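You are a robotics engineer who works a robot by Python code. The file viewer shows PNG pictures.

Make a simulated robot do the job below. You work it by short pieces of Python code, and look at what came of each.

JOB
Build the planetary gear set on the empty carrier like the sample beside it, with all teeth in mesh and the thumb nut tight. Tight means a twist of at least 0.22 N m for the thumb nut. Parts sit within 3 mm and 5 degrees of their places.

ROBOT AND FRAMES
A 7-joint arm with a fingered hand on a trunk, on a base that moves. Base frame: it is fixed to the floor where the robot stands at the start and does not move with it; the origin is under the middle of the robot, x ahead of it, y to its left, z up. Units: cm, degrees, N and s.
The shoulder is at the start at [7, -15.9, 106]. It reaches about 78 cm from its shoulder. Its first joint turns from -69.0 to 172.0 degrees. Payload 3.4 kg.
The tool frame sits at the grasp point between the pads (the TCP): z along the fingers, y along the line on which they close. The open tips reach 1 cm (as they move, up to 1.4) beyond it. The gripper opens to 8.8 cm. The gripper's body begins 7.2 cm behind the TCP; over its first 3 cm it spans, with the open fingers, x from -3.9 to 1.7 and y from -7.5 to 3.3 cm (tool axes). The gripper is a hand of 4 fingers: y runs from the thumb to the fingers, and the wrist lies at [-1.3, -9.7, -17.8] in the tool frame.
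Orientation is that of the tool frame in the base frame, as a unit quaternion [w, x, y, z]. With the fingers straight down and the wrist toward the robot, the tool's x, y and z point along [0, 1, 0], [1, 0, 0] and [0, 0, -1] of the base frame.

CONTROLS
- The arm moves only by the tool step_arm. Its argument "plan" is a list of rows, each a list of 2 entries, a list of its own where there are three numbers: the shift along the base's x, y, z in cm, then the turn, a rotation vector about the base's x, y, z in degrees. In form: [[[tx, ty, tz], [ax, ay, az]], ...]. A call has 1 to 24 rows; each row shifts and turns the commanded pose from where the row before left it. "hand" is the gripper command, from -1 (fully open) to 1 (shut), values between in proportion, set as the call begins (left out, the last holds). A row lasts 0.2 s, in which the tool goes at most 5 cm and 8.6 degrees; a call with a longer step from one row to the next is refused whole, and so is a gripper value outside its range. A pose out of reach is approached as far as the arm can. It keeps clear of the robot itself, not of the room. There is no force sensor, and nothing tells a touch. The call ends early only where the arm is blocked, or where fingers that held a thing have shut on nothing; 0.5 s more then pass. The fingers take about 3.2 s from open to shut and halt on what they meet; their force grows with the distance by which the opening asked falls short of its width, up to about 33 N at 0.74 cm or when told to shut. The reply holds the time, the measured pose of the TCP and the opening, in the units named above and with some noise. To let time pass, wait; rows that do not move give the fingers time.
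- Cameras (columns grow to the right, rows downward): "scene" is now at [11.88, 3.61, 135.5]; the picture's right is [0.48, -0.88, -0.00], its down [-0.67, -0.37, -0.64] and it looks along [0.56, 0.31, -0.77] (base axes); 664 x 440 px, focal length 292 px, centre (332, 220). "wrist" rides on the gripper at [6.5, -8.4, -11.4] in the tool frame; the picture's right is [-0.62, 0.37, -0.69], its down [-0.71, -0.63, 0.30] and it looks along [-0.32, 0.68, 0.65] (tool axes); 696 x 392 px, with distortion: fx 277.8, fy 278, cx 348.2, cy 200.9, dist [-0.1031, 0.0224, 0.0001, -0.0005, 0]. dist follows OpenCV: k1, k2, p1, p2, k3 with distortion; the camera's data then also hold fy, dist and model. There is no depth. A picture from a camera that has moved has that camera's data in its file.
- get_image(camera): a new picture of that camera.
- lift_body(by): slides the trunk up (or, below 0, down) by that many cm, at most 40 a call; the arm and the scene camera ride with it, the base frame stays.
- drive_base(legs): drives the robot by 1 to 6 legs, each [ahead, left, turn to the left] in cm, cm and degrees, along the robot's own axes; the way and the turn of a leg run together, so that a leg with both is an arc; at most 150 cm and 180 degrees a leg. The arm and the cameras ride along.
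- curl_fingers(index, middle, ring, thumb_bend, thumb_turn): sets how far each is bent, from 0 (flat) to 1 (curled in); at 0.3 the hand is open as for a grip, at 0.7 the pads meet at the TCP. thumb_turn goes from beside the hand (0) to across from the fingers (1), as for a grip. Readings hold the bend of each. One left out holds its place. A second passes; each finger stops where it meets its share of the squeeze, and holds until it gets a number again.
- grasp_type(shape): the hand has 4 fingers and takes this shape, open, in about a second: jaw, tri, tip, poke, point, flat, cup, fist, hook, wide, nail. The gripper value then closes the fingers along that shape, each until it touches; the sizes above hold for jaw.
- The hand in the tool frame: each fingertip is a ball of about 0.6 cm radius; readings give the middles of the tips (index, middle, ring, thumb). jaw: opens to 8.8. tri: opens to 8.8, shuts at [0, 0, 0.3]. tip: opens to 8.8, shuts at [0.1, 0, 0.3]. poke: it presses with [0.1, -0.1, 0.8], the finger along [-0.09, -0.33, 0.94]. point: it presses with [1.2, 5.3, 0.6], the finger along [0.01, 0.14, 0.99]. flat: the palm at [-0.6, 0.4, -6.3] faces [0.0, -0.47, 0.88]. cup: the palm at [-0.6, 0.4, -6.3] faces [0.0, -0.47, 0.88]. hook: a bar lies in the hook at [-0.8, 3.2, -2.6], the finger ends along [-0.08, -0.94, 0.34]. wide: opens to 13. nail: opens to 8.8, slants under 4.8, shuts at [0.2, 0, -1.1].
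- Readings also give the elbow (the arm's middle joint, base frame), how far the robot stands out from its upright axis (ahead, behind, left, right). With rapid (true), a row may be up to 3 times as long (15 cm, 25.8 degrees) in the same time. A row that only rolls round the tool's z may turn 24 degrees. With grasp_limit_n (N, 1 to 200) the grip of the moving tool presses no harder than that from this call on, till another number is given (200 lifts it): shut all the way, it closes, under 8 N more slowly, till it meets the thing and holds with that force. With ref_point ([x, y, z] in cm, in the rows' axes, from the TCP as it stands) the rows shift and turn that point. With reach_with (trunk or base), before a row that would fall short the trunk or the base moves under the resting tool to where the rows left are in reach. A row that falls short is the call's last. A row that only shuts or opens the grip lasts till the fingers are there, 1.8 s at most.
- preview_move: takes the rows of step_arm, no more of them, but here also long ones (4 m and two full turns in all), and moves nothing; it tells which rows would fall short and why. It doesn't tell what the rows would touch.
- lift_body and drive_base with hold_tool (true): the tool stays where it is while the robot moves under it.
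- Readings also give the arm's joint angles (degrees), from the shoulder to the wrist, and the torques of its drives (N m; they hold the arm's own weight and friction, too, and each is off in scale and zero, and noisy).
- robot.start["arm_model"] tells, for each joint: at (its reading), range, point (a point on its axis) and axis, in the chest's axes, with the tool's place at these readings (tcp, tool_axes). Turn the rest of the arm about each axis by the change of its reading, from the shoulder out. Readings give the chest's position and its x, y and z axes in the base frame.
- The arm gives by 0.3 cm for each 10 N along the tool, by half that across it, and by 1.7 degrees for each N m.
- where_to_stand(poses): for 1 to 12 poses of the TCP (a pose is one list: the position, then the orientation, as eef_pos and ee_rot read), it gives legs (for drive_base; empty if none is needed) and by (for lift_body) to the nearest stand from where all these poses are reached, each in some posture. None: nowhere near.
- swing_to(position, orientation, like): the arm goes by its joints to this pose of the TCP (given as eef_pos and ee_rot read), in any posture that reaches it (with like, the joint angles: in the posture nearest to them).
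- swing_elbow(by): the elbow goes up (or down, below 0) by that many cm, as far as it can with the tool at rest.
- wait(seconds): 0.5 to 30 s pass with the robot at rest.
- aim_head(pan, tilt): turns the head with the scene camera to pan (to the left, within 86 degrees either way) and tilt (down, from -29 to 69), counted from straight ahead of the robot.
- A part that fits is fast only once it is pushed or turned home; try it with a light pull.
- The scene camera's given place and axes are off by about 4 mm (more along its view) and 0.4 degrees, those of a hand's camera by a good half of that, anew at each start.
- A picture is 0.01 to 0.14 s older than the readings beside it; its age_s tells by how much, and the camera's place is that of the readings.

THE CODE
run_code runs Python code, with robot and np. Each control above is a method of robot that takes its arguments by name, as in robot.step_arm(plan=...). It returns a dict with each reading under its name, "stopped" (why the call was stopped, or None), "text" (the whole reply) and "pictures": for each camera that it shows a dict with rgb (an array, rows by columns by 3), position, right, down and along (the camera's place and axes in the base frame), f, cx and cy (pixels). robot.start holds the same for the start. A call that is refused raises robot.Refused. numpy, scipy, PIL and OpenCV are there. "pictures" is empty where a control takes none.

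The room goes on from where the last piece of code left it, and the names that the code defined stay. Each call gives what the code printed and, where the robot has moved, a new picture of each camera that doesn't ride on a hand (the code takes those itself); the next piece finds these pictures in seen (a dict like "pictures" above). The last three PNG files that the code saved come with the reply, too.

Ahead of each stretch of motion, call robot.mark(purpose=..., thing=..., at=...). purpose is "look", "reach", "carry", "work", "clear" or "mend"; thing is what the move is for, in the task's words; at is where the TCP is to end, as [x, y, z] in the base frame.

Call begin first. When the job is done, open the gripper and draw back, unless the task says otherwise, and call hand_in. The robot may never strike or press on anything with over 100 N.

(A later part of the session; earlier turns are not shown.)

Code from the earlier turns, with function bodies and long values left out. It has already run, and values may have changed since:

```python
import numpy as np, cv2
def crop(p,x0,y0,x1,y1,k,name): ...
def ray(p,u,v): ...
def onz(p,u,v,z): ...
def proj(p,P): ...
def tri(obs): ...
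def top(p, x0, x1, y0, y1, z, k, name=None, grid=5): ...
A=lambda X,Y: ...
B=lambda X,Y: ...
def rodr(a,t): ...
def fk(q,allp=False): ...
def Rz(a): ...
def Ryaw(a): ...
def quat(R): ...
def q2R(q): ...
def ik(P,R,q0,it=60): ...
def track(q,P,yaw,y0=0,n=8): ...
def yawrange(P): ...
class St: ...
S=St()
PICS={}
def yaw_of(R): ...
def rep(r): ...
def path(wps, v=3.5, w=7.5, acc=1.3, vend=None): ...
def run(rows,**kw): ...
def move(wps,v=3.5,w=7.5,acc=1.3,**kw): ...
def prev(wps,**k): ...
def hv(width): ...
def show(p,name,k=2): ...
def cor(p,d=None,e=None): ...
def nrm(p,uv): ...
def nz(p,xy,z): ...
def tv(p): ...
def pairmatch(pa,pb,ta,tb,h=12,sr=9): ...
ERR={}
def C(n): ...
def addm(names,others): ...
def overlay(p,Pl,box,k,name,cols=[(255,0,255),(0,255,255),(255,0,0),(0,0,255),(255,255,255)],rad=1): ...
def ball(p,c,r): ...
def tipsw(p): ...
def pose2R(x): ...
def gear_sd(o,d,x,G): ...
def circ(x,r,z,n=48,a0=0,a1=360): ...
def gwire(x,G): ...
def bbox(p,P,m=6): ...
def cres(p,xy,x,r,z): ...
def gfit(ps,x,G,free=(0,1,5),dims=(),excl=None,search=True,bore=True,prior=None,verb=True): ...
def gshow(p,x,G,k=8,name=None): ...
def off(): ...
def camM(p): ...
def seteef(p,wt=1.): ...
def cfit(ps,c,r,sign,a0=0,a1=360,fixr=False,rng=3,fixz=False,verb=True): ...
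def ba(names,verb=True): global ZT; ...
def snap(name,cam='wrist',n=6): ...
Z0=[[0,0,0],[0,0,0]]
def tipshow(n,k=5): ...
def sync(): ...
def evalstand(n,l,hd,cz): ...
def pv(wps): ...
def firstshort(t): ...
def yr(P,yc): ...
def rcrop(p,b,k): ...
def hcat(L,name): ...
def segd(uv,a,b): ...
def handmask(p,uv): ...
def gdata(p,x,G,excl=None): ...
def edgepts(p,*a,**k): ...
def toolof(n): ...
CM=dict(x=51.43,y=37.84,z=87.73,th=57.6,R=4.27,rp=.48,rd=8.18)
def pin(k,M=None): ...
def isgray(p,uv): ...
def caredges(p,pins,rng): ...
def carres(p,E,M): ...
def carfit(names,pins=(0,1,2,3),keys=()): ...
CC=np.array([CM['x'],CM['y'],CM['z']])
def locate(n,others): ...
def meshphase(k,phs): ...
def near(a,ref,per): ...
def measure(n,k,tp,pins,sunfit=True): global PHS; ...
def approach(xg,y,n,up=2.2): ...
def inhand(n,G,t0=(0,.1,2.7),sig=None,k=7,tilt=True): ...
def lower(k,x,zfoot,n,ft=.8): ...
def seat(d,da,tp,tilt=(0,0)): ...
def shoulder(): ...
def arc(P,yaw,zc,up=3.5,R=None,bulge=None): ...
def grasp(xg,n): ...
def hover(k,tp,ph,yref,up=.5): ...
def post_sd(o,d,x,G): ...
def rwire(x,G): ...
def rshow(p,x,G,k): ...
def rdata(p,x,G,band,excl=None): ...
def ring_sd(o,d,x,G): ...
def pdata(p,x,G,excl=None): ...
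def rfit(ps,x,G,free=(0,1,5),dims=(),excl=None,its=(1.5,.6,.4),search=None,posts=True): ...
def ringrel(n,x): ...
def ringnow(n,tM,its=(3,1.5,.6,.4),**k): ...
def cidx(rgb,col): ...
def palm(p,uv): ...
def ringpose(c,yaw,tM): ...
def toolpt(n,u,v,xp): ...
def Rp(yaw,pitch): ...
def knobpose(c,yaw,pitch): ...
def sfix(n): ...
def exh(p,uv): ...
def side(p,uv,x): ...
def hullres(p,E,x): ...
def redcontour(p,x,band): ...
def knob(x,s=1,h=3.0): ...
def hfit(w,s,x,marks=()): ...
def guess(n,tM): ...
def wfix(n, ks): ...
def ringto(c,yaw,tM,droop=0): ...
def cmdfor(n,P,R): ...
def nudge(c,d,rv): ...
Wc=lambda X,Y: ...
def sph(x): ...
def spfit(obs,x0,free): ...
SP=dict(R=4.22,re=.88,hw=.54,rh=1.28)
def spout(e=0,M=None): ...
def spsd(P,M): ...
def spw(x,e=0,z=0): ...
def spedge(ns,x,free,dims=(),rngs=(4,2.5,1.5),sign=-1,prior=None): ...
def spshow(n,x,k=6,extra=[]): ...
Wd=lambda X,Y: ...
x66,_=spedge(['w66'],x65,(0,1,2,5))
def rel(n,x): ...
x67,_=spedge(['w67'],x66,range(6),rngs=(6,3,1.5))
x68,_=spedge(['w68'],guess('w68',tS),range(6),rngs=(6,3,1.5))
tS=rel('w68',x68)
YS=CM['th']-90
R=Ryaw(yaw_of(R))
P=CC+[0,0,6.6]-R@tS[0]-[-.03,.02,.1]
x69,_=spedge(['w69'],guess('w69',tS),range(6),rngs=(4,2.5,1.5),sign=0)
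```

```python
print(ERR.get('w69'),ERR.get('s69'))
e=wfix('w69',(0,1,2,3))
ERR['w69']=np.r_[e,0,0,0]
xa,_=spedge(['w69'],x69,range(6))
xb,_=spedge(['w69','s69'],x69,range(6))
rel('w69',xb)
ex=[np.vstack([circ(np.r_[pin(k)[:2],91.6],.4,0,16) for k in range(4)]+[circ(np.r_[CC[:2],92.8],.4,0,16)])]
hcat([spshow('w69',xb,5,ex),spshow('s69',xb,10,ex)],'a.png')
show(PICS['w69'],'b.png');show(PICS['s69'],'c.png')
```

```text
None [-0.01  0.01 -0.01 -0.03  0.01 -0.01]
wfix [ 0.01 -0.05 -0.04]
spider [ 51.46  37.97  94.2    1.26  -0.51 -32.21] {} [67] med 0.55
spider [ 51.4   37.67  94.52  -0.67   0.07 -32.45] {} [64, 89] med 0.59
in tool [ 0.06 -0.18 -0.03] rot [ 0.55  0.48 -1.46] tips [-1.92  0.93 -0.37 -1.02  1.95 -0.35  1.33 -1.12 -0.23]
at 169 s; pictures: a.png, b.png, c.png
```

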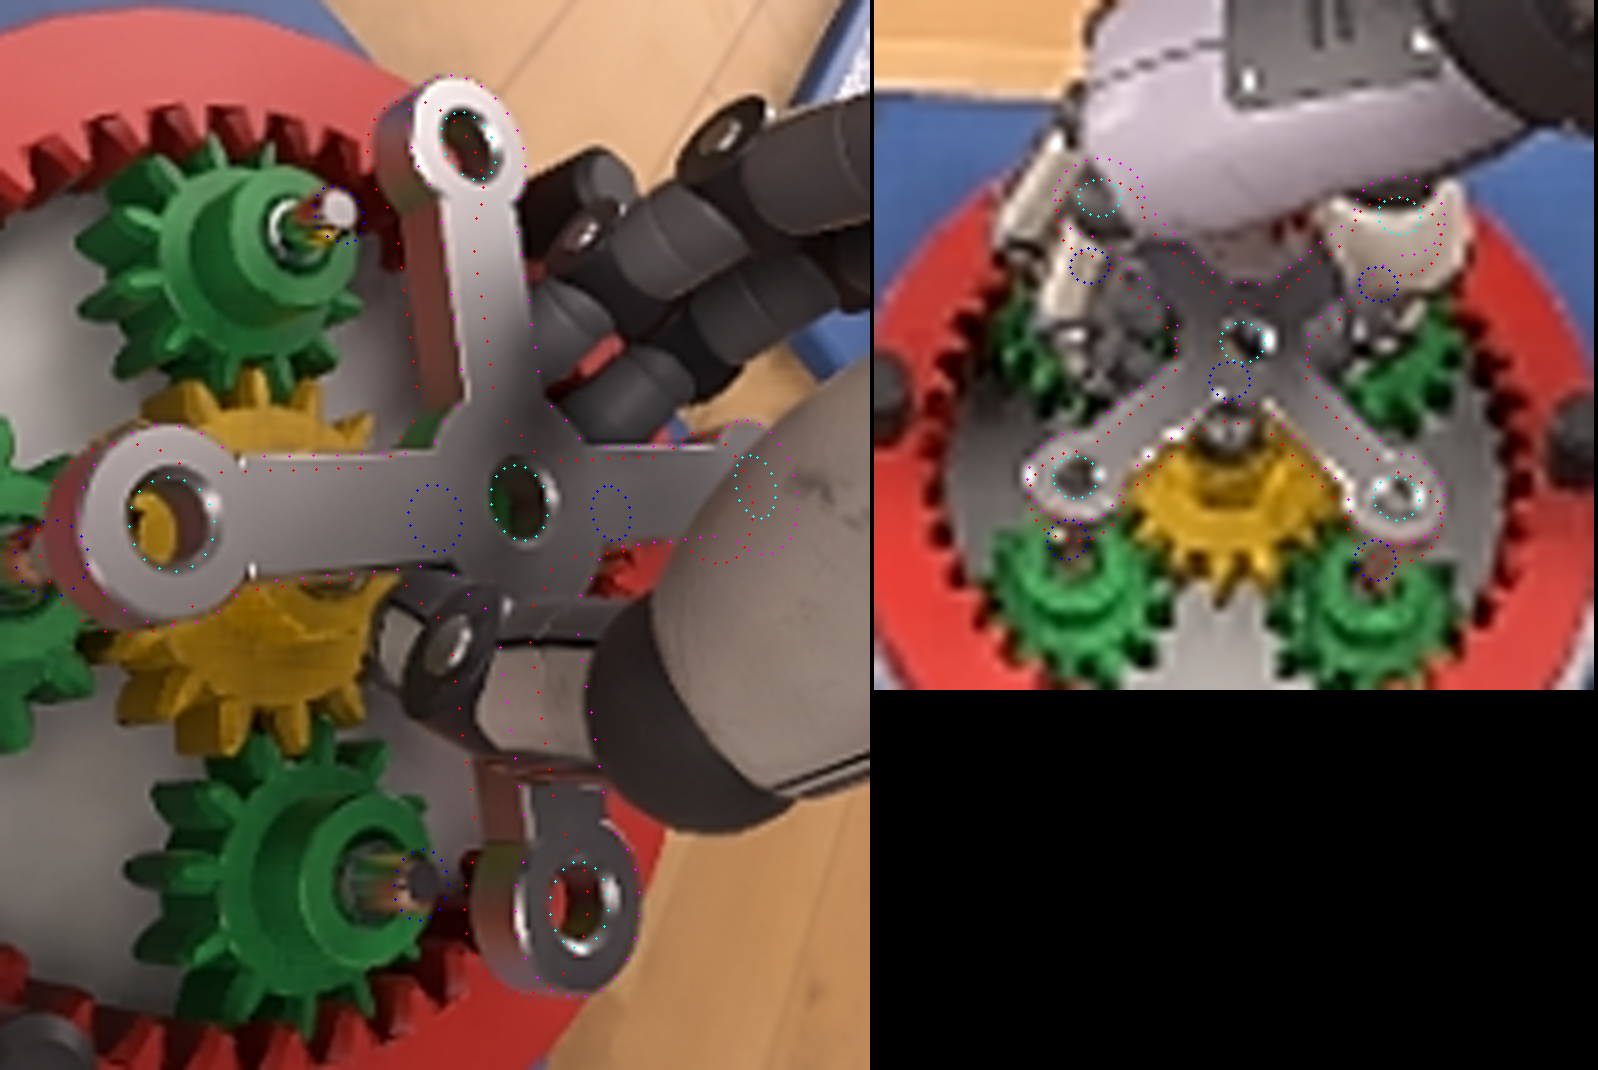

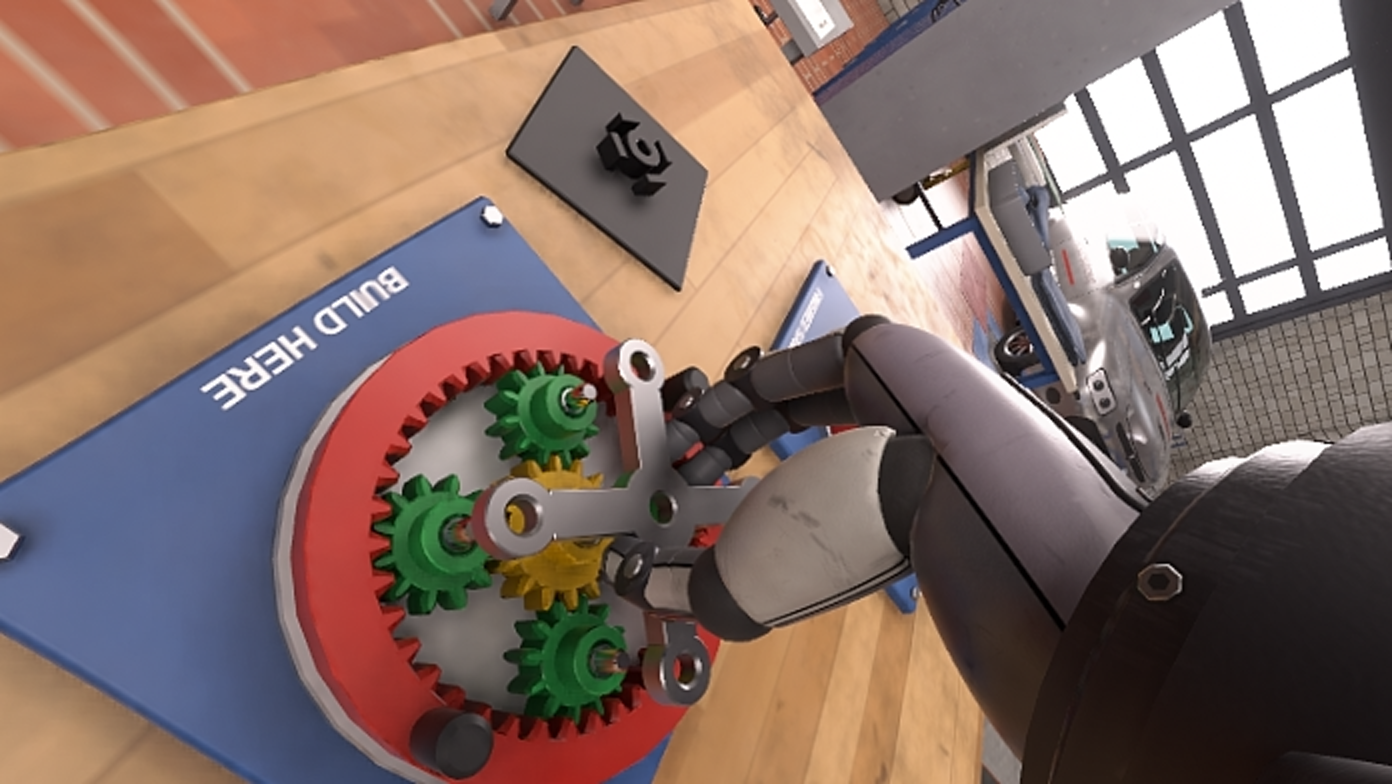

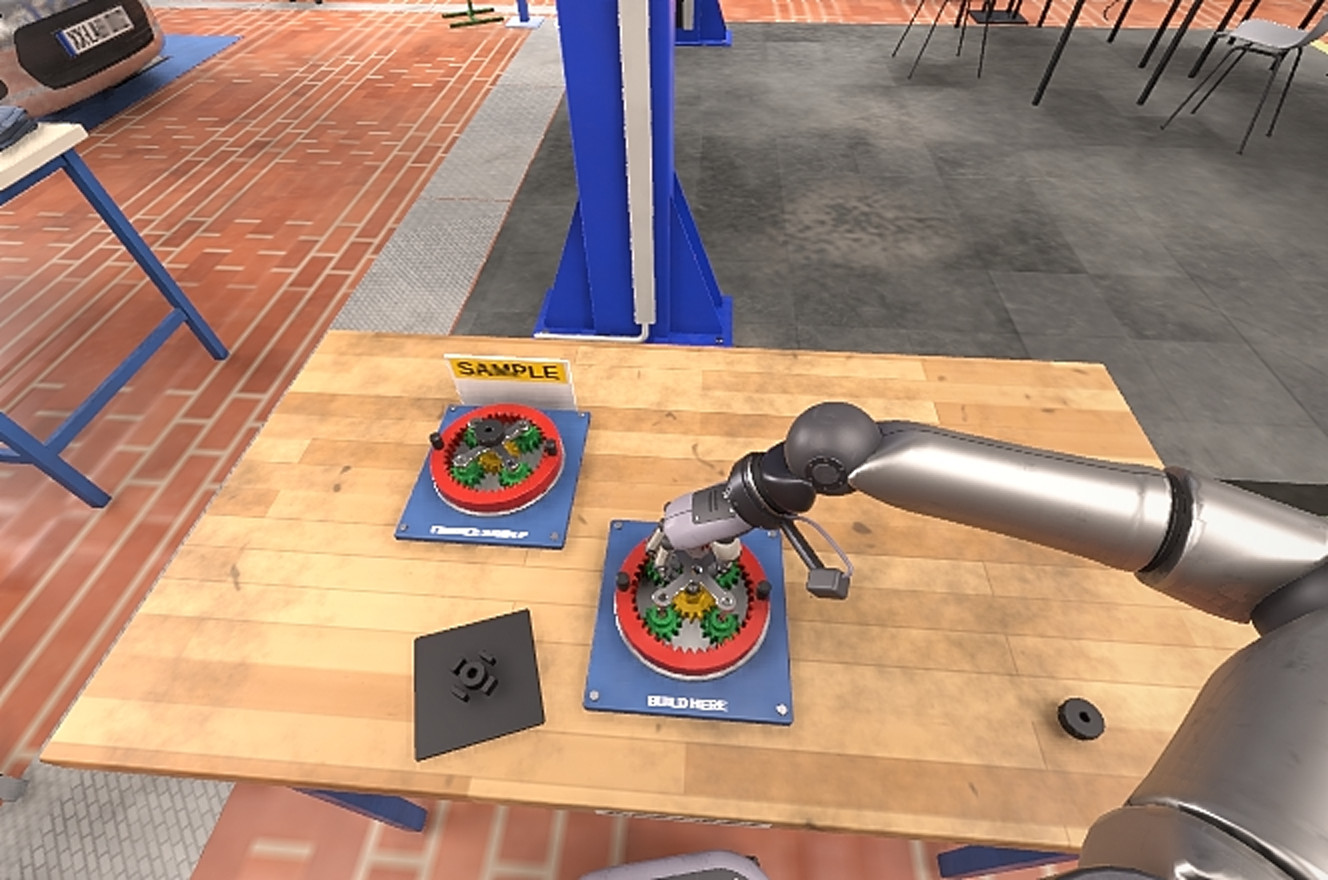

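```python
print(SP)
def zoom(p,u,v,h=22,k=12,pts=[],gam=1):
    x0,y0=int(u-h),int(v-h);im=overlay(p,pts,(x0,y0,x0+2*h,y0+2*h),k,None)
    if gam!=1: im=(255*(im/255)**gam).astype(np.uint8)
    for x in range((x0//10+1)*10,x0+2*h,10):
        cv2.line(im,((x-x0)*k,0),((x-x0)*k,10),(255,255,0),1);cv2.putText(im,str(x),((x-x0)*k-14,24),0,.45,(255,255,0),1)
    for y in range((y0//10+1)*10,y0+2*h,10):
        cv2.line(im,(0,(y-y0)*k),(10,(y-y0)*k),(255,255,0),1);cv2.putText(im,str(y),(12,(y-y0)*k+4),0,.45,(255,255,0),1)
    return im
p=C('w69');H=sph(x69);uv=proj(p,H);print(uv)
pts=[np.vstack([circ(np.r_[h,x69[3:]],.42,0,24) for h in H]),spw(x69)]
hcat([zoom(p,*uv[i],pts=pts,k=9) for i in range(5)],'a.png')
T=np.array([np.r_[pin(k)[:2],91.6] for k in (1,2,3)]);uv=proj(p,T);print(uv)
pts=[np.vstack([circ(t,.25,0,24) for t in T]),np.vstack([circ(t,.5,-.9,24) for t in T])]
hcat([zoom(p,*uv[i],pts=pts) for i in range(3)],'b.png')
```

```text
{'R': 4.22, 're': np.float64(0.8937742341636552), 'hw': np.float64(0.5849791160533329), 'rh': np.float64(1.2939919663889068)}
[[332.23 253.2 ]
 [321.77 182.85]
 [380.48 250.41]
 [344.46 333.06]
 [262.1  256.67]]
[[294.94 196.91]
 [237.48 265.65]
 [311.33 331.02]]
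at 169 s; pictures: a.png, b.png
```

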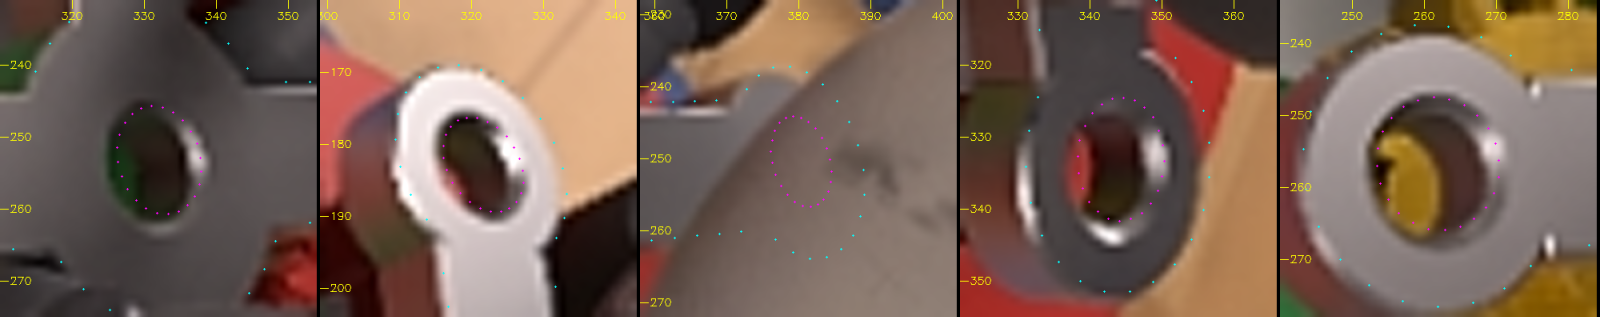

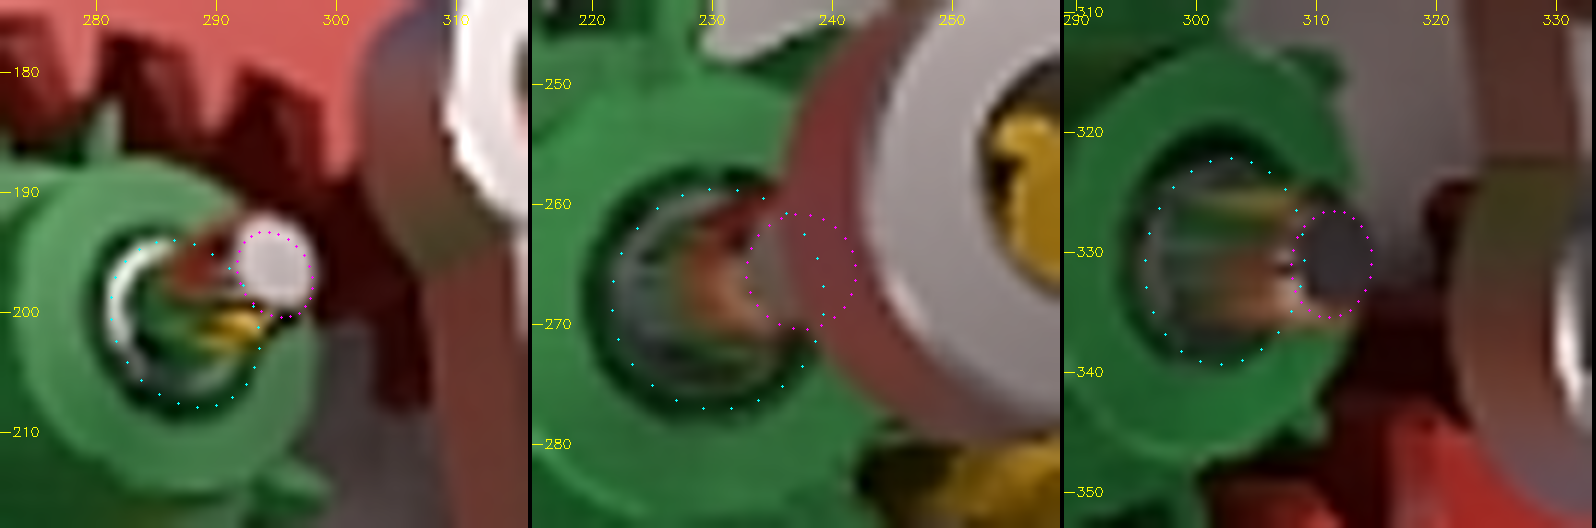

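```python
ow=[(331.7,254.3),(321.3,183.0),None,(343.8,334.7),(261.5,257.9)]
x1=spfit({'w69':ow},x69,range(6))
p=C('s69');H=sph(x1);uv=proj(p,H);print(uv)
pts=[np.vstack([circ(np.r_[h,x1[3:]],.5,0,12) for h in H]),spw(x1),circ(np.r_[CC[:2],92.8],.4,0,12),np.vstack([circ(np.r_[pin(k)[:2],91.6],.25,0,12) for k in range(4)])]
hcat([zoom(p,*uv[0]+[0,8],h=26,pts=pts,k=15),zoom(p,*uv[0]+[0,8],h=26,pts=[],k=15)],'a.png')
uv=proj(p,np.array([[62.5,65.9,91]]))[0]
hcat([zoom(p,*uv,h=36,pts=[],k=14)],'b.png')
```

```text
spider [ 51.4   37.68  94.56  -0.3   -0.79 -32.82] res [-0.02 -0.1   0.01  0.04 -0.01  0.04  0.01  0.02]
[[347.78 285.15]
 [331.   298.59]
 [333.6  270.43]
 [363.59 272.48]
 [363.05 300.98]]
at 169 s; pictures: a.png, b.png
```

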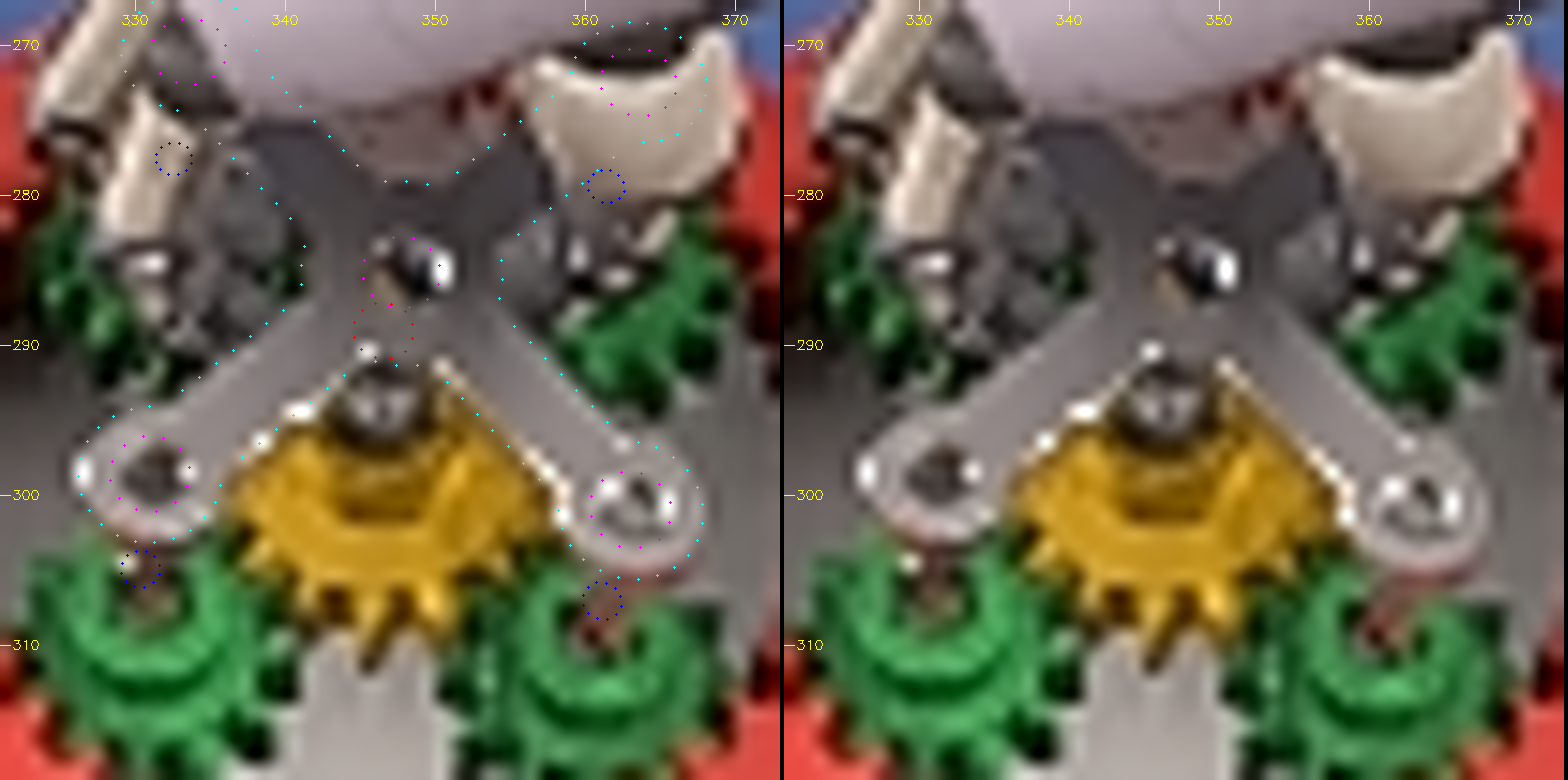

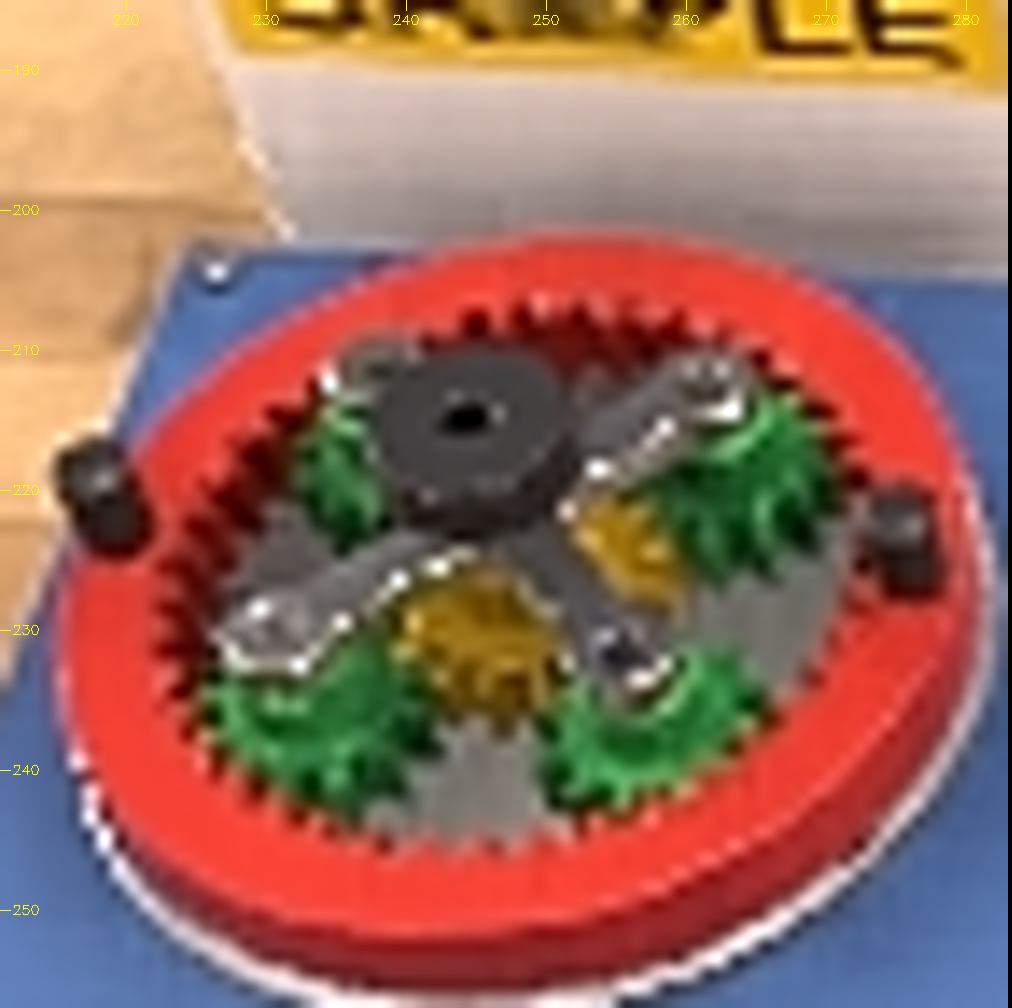

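```python
robot.mark(purpose='carry',thing='spider plate onto the post and planet pins',at=[51.42,38.08,91.5])
P,R=nudge(x1[:3],[0.01,0.17,0],[0.3,0.8,0.6])
move([(P-[0,0,.6],R),(P-[0,0,1.6],R)],v=.4,acc=.3)
snap('w70');snap('s70','scene');sfix('s70')
e=wfix('w70',(0,1,2,3));ERR['w70']=np.r_[e,0,0,0]
tS=rel('w69',x1)
g=guess('w70',tS);print(g)
def holeshow(n,x,name='a.png'):
    p=C(n);H=sph(x);uv=proj(p,H);print(uv)
    pts=[np.vstack([circ(np.r_[h,x[3:]],.51,0,24) for h in H]),spw(x)]
    hcat([zoom(p,*uv[i],pts=pts,k=9) for i in (0,1,3,4)],name)
holeshow('w70',g)
hcat([spshow('w70',g,5,ex),spshow('s70',g,10,ex)],'b.png')
```

```text
t 170.8 stop None pos [51.37, 38.18, 93.0] err [-0.03  0.12  0.18] yaw 104.4 roterr [ 0.1  -0.29  0.07] w 2.62
   q [85.2, 65.1, 84.5, 124.3, -81.0, -48.5, -26.7] tau [7.89, 0.07, 4.74, 0.42, 0.06, 0.49, -0.18] elbow [49.77, 0.56, 114.73] chest z 116.09
   tips [[0.72, 1.85, 0.35], [-0.64, 1.9, 0.34], [-1.97, -0.26, -5.63], [-0.04, -1.92, 0.19]]
sfix [-0.01  0.01 -0.01 -0.02  0.   -0.  ] 1080
wfix [ 0.1  -0.12 -0.1 ]
in tool [ 0.06 -0.17 -0.07] rot [-0.37  0.32 -1.83] tips [-1.92  0.9  -0.41 -1.03  1.92 -0.41  1.35 -1.13 -0.27]
[ 51.45  37.88  92.97   0.18   0.08 -32.46]
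[[331.68 254.2 ]
 [321.31 183.04]
 [379.49 251.27]
 [343.79 334.74]
 [261.51 257.92]]
at 171 s; pictures: scene, a.png, b.png
```

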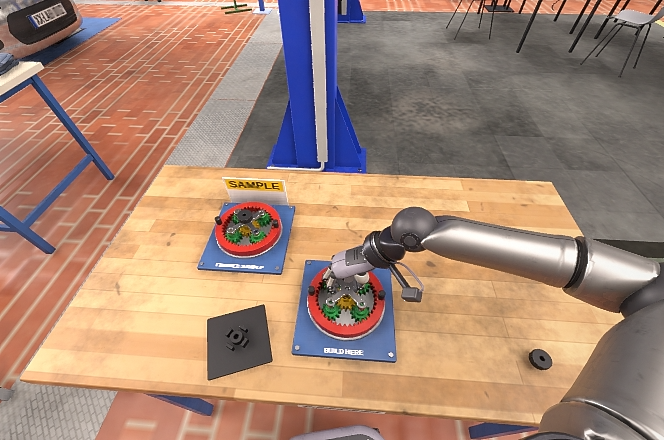

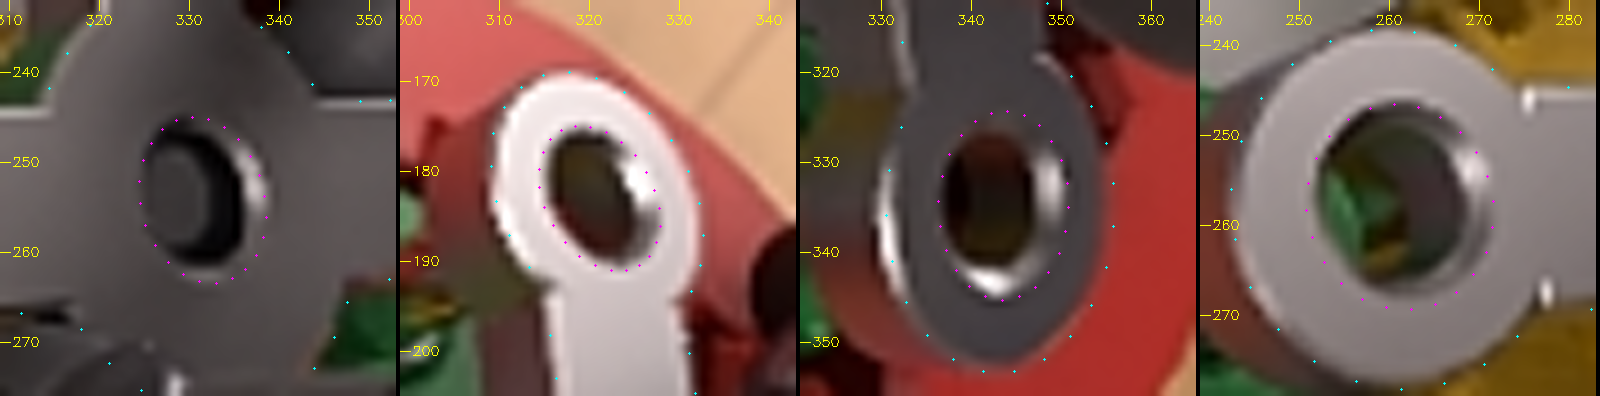

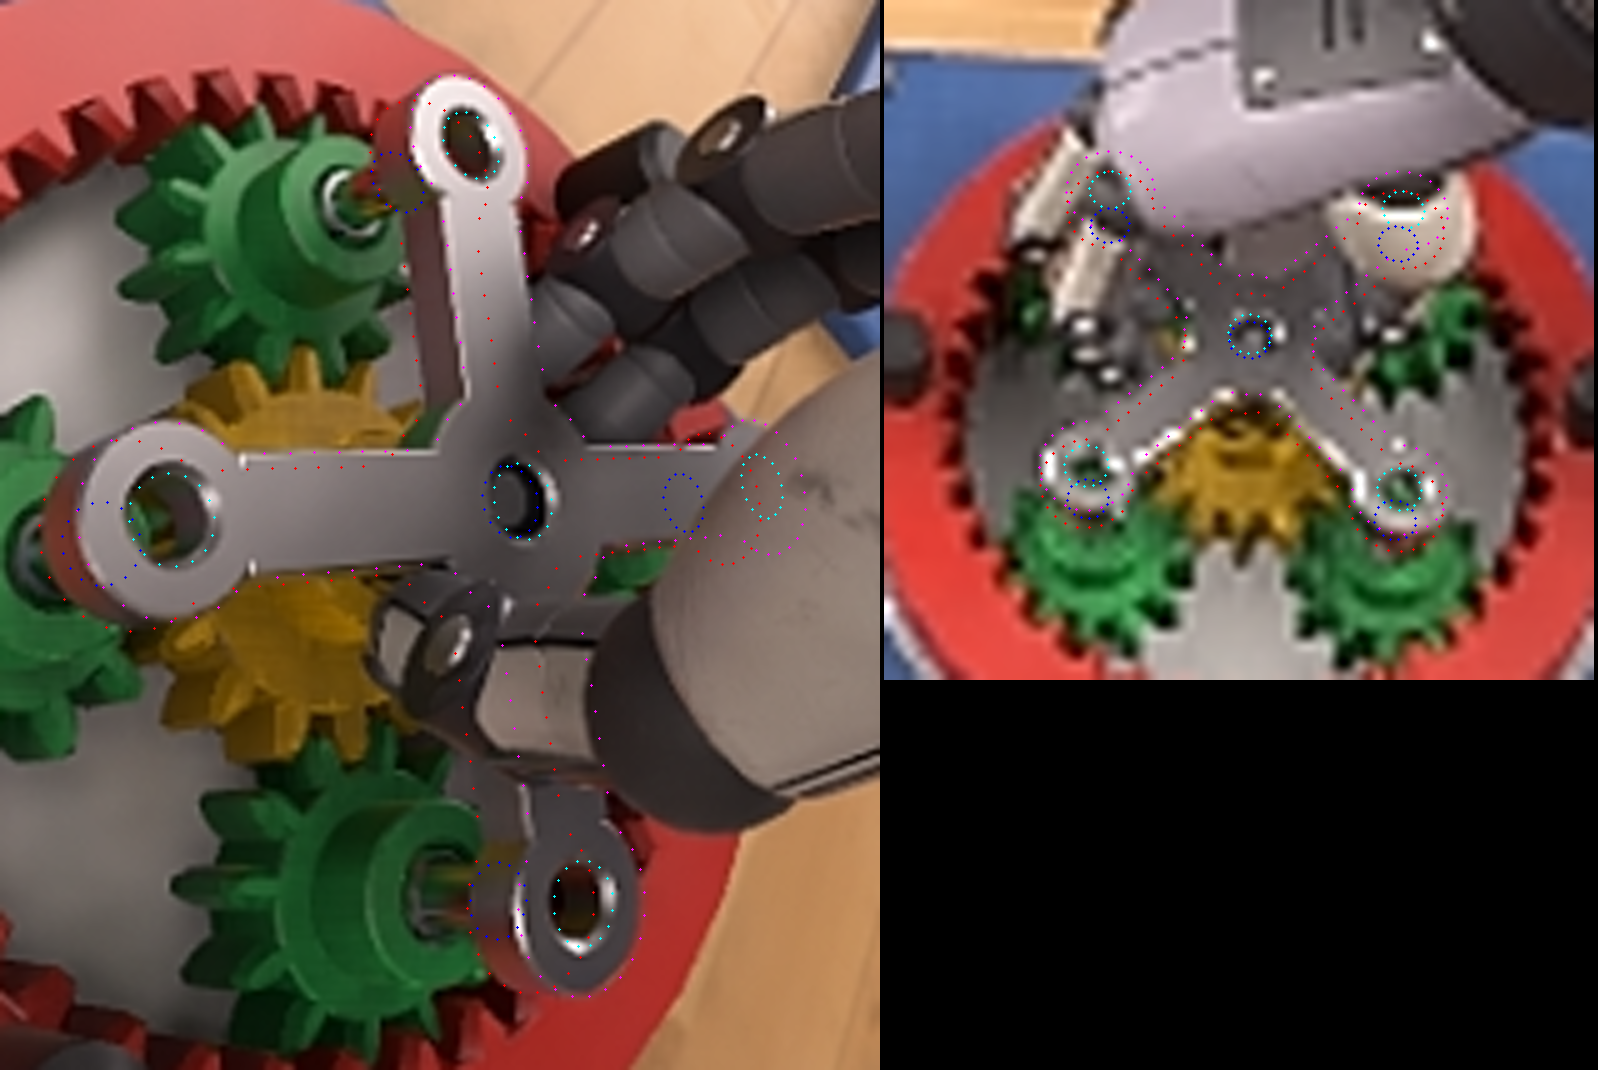

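```python
ow=[(331.5,253.5),(321.4,182.8),None,(343.1,334.6),(261.5,256.7)]
x2=spfit({'w70':ow},g,range(6))
dy=float(np.clip(-32.2-x2[5],-1,1));print(dy)
P,R=nudge(x2[:3],[-0.03,0.0,0],[0,0,dy])
move([(P-[0,0,.4],R),(P-[0,0,1.35],R)],v=.35,acc=.3)
snap('w71');snap('s71','scene');sfix('s71')
e=wfix('w71',(0,1,2,3));ERR['w71']=np.r_[e,0,0,0]
tS=rel('w70',x2)
g=guess('w71',tS);print(g)
holeshow('w71',g)
hcat([spshow('w71',g,5,ex),spshow('s71',g,10,ex)],'b.png')
```

```text
spider [ 51.42  37.88  92.97  -0.24   0.31 -32.85] res [-0.07  0.28  0.02 -0.11  0.07 -0.11 -0.02 -0.06]
0.6508634719889486
t 172.5 stop None pos [51.32, 38.01, 91.6] err [-0.04 -0.05  0.13] yaw 104.9 roterr [ 0.11 -0.29 -0.01] w 2.62
   q [83.9, 64.6, 83.1, 123.6, -82.0, -46.8, -28.0] tau [8.41, 0.63, 5.19, 0.85, 0.18, 0.39, -0.14] elbow [49.71, 0.64, 113.97] chest z 116.09
   tips [[0.72, 1.85, 0.35], [-0.64, 1.9, 0.34], [-1.97, -0.26, -5.63], [-0.04, -1.92, 0.19]]
sfix [-0.01  0.   -0.01 -0.02  0.01 -0.  ] 1078
wfix [0.07 0.04 0.17]
in tool [ 0.09 -0.16 -0.08] rot [-0.05  0.67 -2.22] tips [-1.91  0.91 -0.4  -1.02  1.94 -0.39  1.38 -1.1  -0.29]
[ 51.34  37.87  91.85  -0.24   0.31 -32.28]
[[331.43 253.78]
 [321.42 182.69]
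 [378.97 251.46]
 [343.17 334.49]
 [261.48 256.64]]
at 173 s; pictures: scene, a.png, b.png
```

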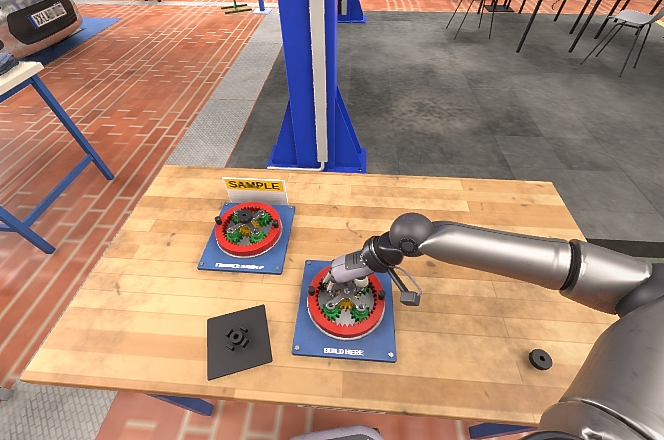

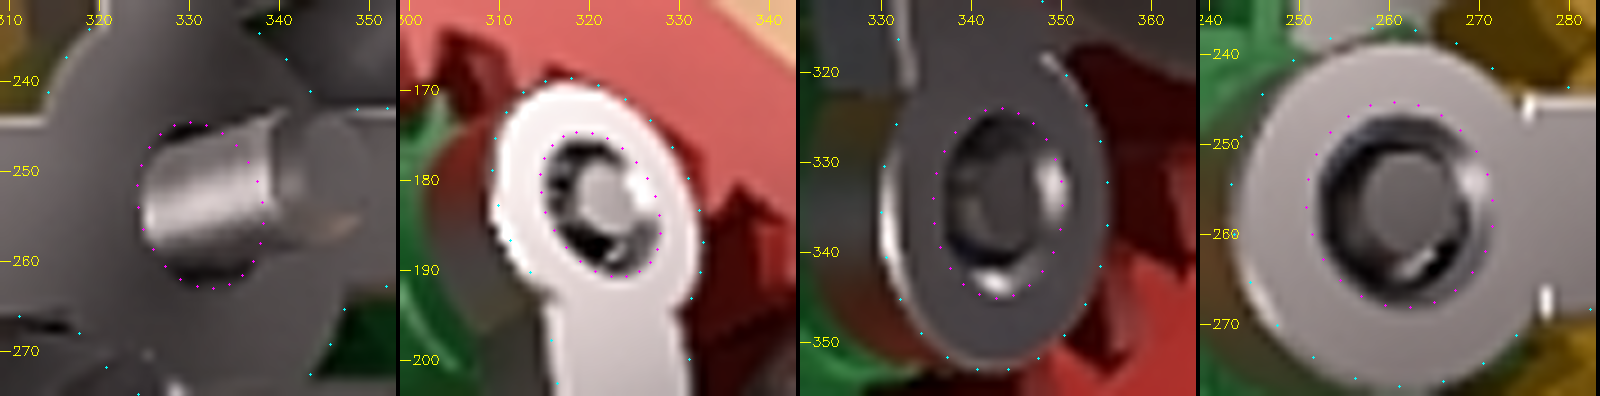

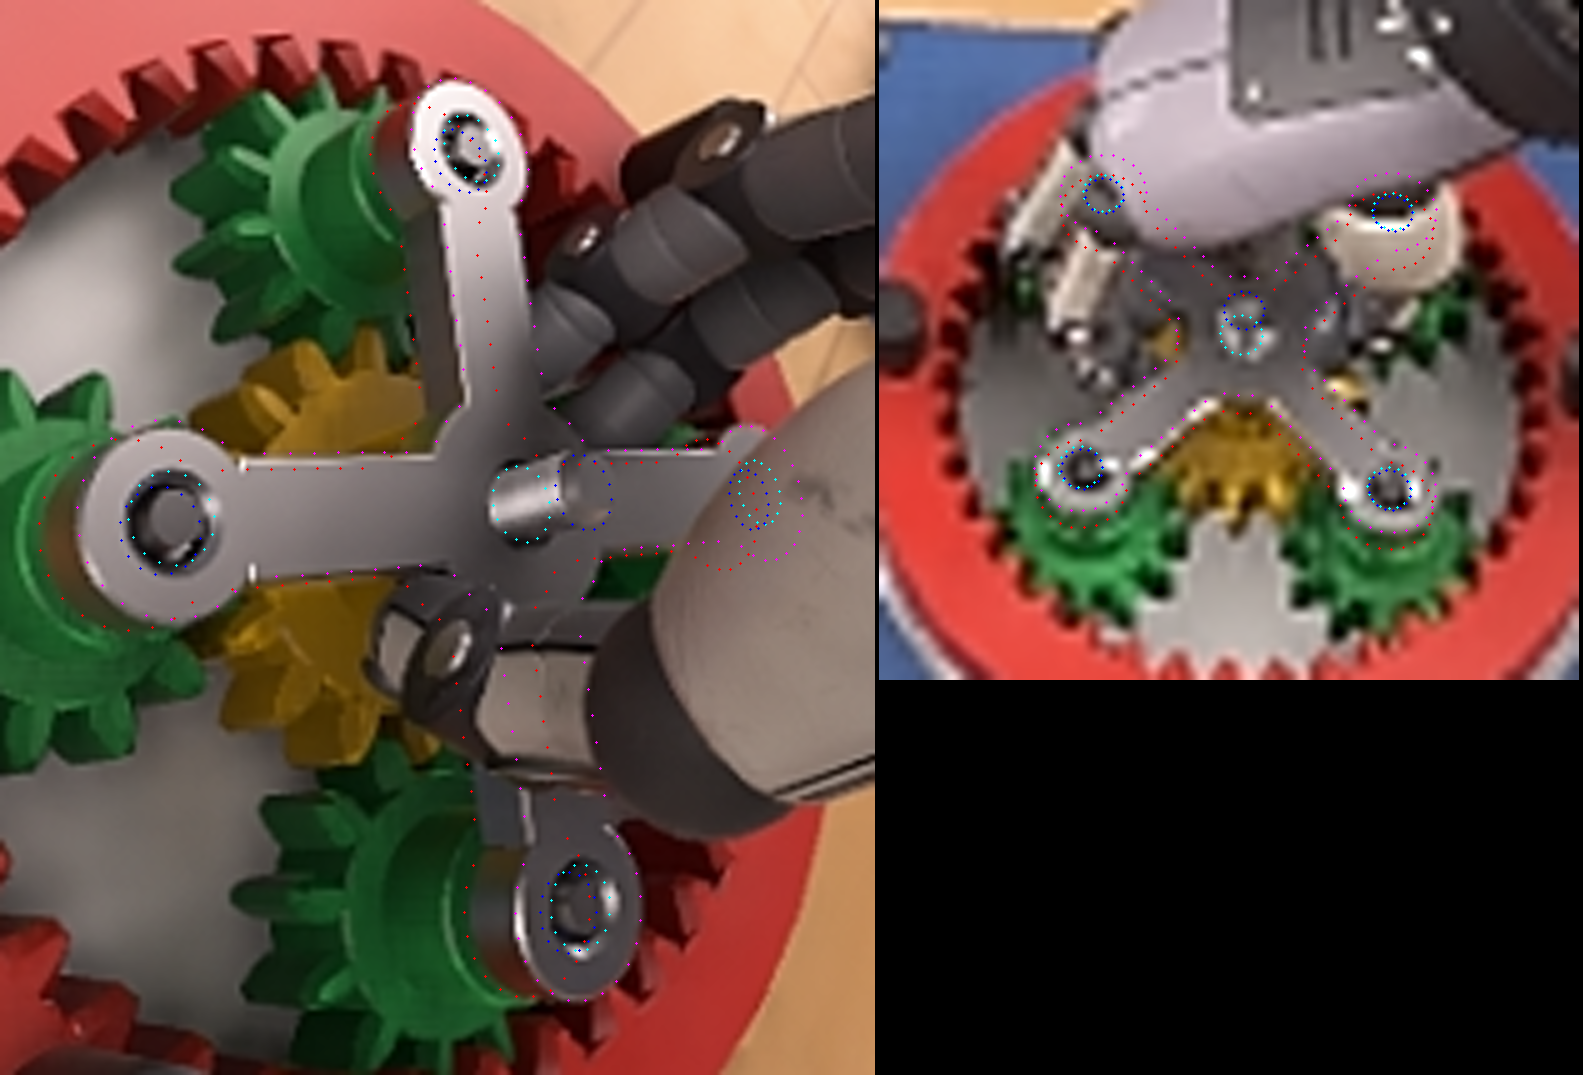

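```python
N0=np.array([50.8,0.3,87.5])
L=[]
for n in PICS:
    try:
        p=C(n);d=N0-p['position']
        if d@p['along']<=0: continue
        uv=proj(p,N0[None])[0];h,w=p['rgb'].shape[:2]
        if 22<uv[0]<w-22 and 22<uv[1]<h-22 and d@p['along']/np.linalg.norm(d)>.5: L.append((n,np.linalg.norm(d).round(1),uv.round(0),np.degrees(np.arcsin(-d[2]/np.linalg.norm(d))).round(0)))
    except Exception as e: print(n,e)
for l in L:print(l)
```

```text
('s0', np.float64(62.2), array([445., 250.]), np.float64(51.0))
('s1', np.float64(62.2), array([446., 250.]), np.float64(51.0))
('s3', np.float64(62.2), array([445., 250.]), np.float64(51.0))
('s6', np.float64(62.2), array([445., 250.]), np.float64(51.0))
('w34', np.float64(17.7), array([128., 159.]), np.float64(64.0))
('s34', np.float64(72.5), array([521., 324.]), np.float64(53.0))
('w35', np.float64(14.9), array([141., 133.]), np.float64(59.0))
('s40', np.float64(72.5), array([521., 325.]), np.float64(54.0))
('s42', np.float64(72.4), array([522., 325.]), np.float64(53.0))
('s43', np.float64(72.4), array([522., 325.]), np.float64(53.0))
('s44', np.float64(72.3), array([522., 325.]), np.float64(53.0))
('s45', np.float64(72.3), array([522., 325.]), np.float64(54.0))
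('s46', np.float64(72.4), array([521., 324.]), np.float64(53.0))
('s47', np.float64(72.4), array([522., 324.]), np.float64(53.0))
('s48', np.float64(72.5), array([522., 325.]), np.float64(53.0))
('s50', np.float64(72.4), array([522., 325.]), np.float64(53.0))
('s55', np.float64(72.4), array([521., 324.]), np.float64(54.0))
('s56', np.float64(71.2), array([541., 359.]), np.float64(55.0))
('s57', np.float64(71.2), array([540., 359.]), np.float64(55.0))
('s58', np.float64(71.2), array([541., 360.]), np.float64(55.0))
('s60', np.float64(71.2), array([541., 360.]), np.float64(55.0))
('s61', np.float64(71.3), array([540., 359.]), np.float64(55.0))
('s62', np.float64(71.2), array([540., 359.]), np.float64(55.0))
('s63', np.float64(71.2), array([541., 359.]), np.float64(55.0))
('s64', np.float64(71.2), array([541., 359.]), np.float64(55.0))
('s65', np.float64(71.5), array([540., 360.]), np.float64(55.0))
('s69', np.float64(71.3), array([540., 359.]), np.float64(55.0))
('s70', np.float64(71.3), array([540., 359.]), np.float64(55.0))
('s71', np.float64(71.3), array([540., 359.]), np.float64(55.0))
at 173 s; pictures: none, as the robot has not moved
```

```python
def zn(n,h,k,pts=[],gam=.6,c=N0):
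    p=C(n);uv=proj(p,np.array(c)[None])[0];return zoom(p,*uv,h=h,k=k,pts=pts,gam=gam)
hcat([zn('w34',55,7),zn('w35',55,7)],'a.png')
hcat([zn('s0',18,14),zn('s48',18,14),zn('s71',18,14)],'b.png')
# sample's nut in hand pictures
NS=np.array([62.5,65.9,92.5]);L=[]
for n in PICS:
    p=C(n);d=NS-p['position']
    if p['cam']!='wrist' or d@p['along']<=0: continue
    uv=proj(p,NS[None])[0];h,w=p['rgb'].shape[:2]
    if 22<uv[0]<w-22 and 22<uv[1]<h-22 and d@p['along']/np.linalg.norm(d)>.5: L.append((n,float(np.linalg.norm(d).round(1)),uv.round(0)))
print(L)
```

```text
[('w10', 44.2, array([350.,  74.])), ('w11', 43.5, array([452., 186.])), ('w12', 42.4, array([474., 179.])), ('w13', 41.9, array([488., 173.])), ('w14', 41.9, array([489., 173.])), ('w19', 41.1, array([363.,  36.])), ('w25', 47.4, array([464., 183.])), ('w26', 46.5, array([485., 182.])), ('w27', 45.9, array([497., 174.])), ('w28', 25.6, array([344.,  43.])), ('w30', 42.5, array([439., 158.])), ('w31', 41.5, array([460., 146.])), ('w32', 40.8, array([468., 133.])), ('w33', 40.3, array([437., 191.])), ('w55', 51.1, array([297., 119.])), ('w56', 51.6, array([328., 126.])), ('w57', 51.6, array([332., 125.])), ('w58', 52.1, array([303., 147.])), ('w59', 52.0, array([293., 157.])), ('w60', 52.0, array([293., 157.])), ('w61', 52.3, array([337., 270.])), ('w62', 52.1, array([363., 275.])), ('w63', 52.2, array([366., 271.])), ('w64', 52.1, array([369., 269.])), ('w69', 43.0, array([470., 205.])), ('w70', 42.3, array([481., 204.])), ('w71', 42.1, array([490., 204.]))]
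at 173 s; pictures: a.png, b.png
```

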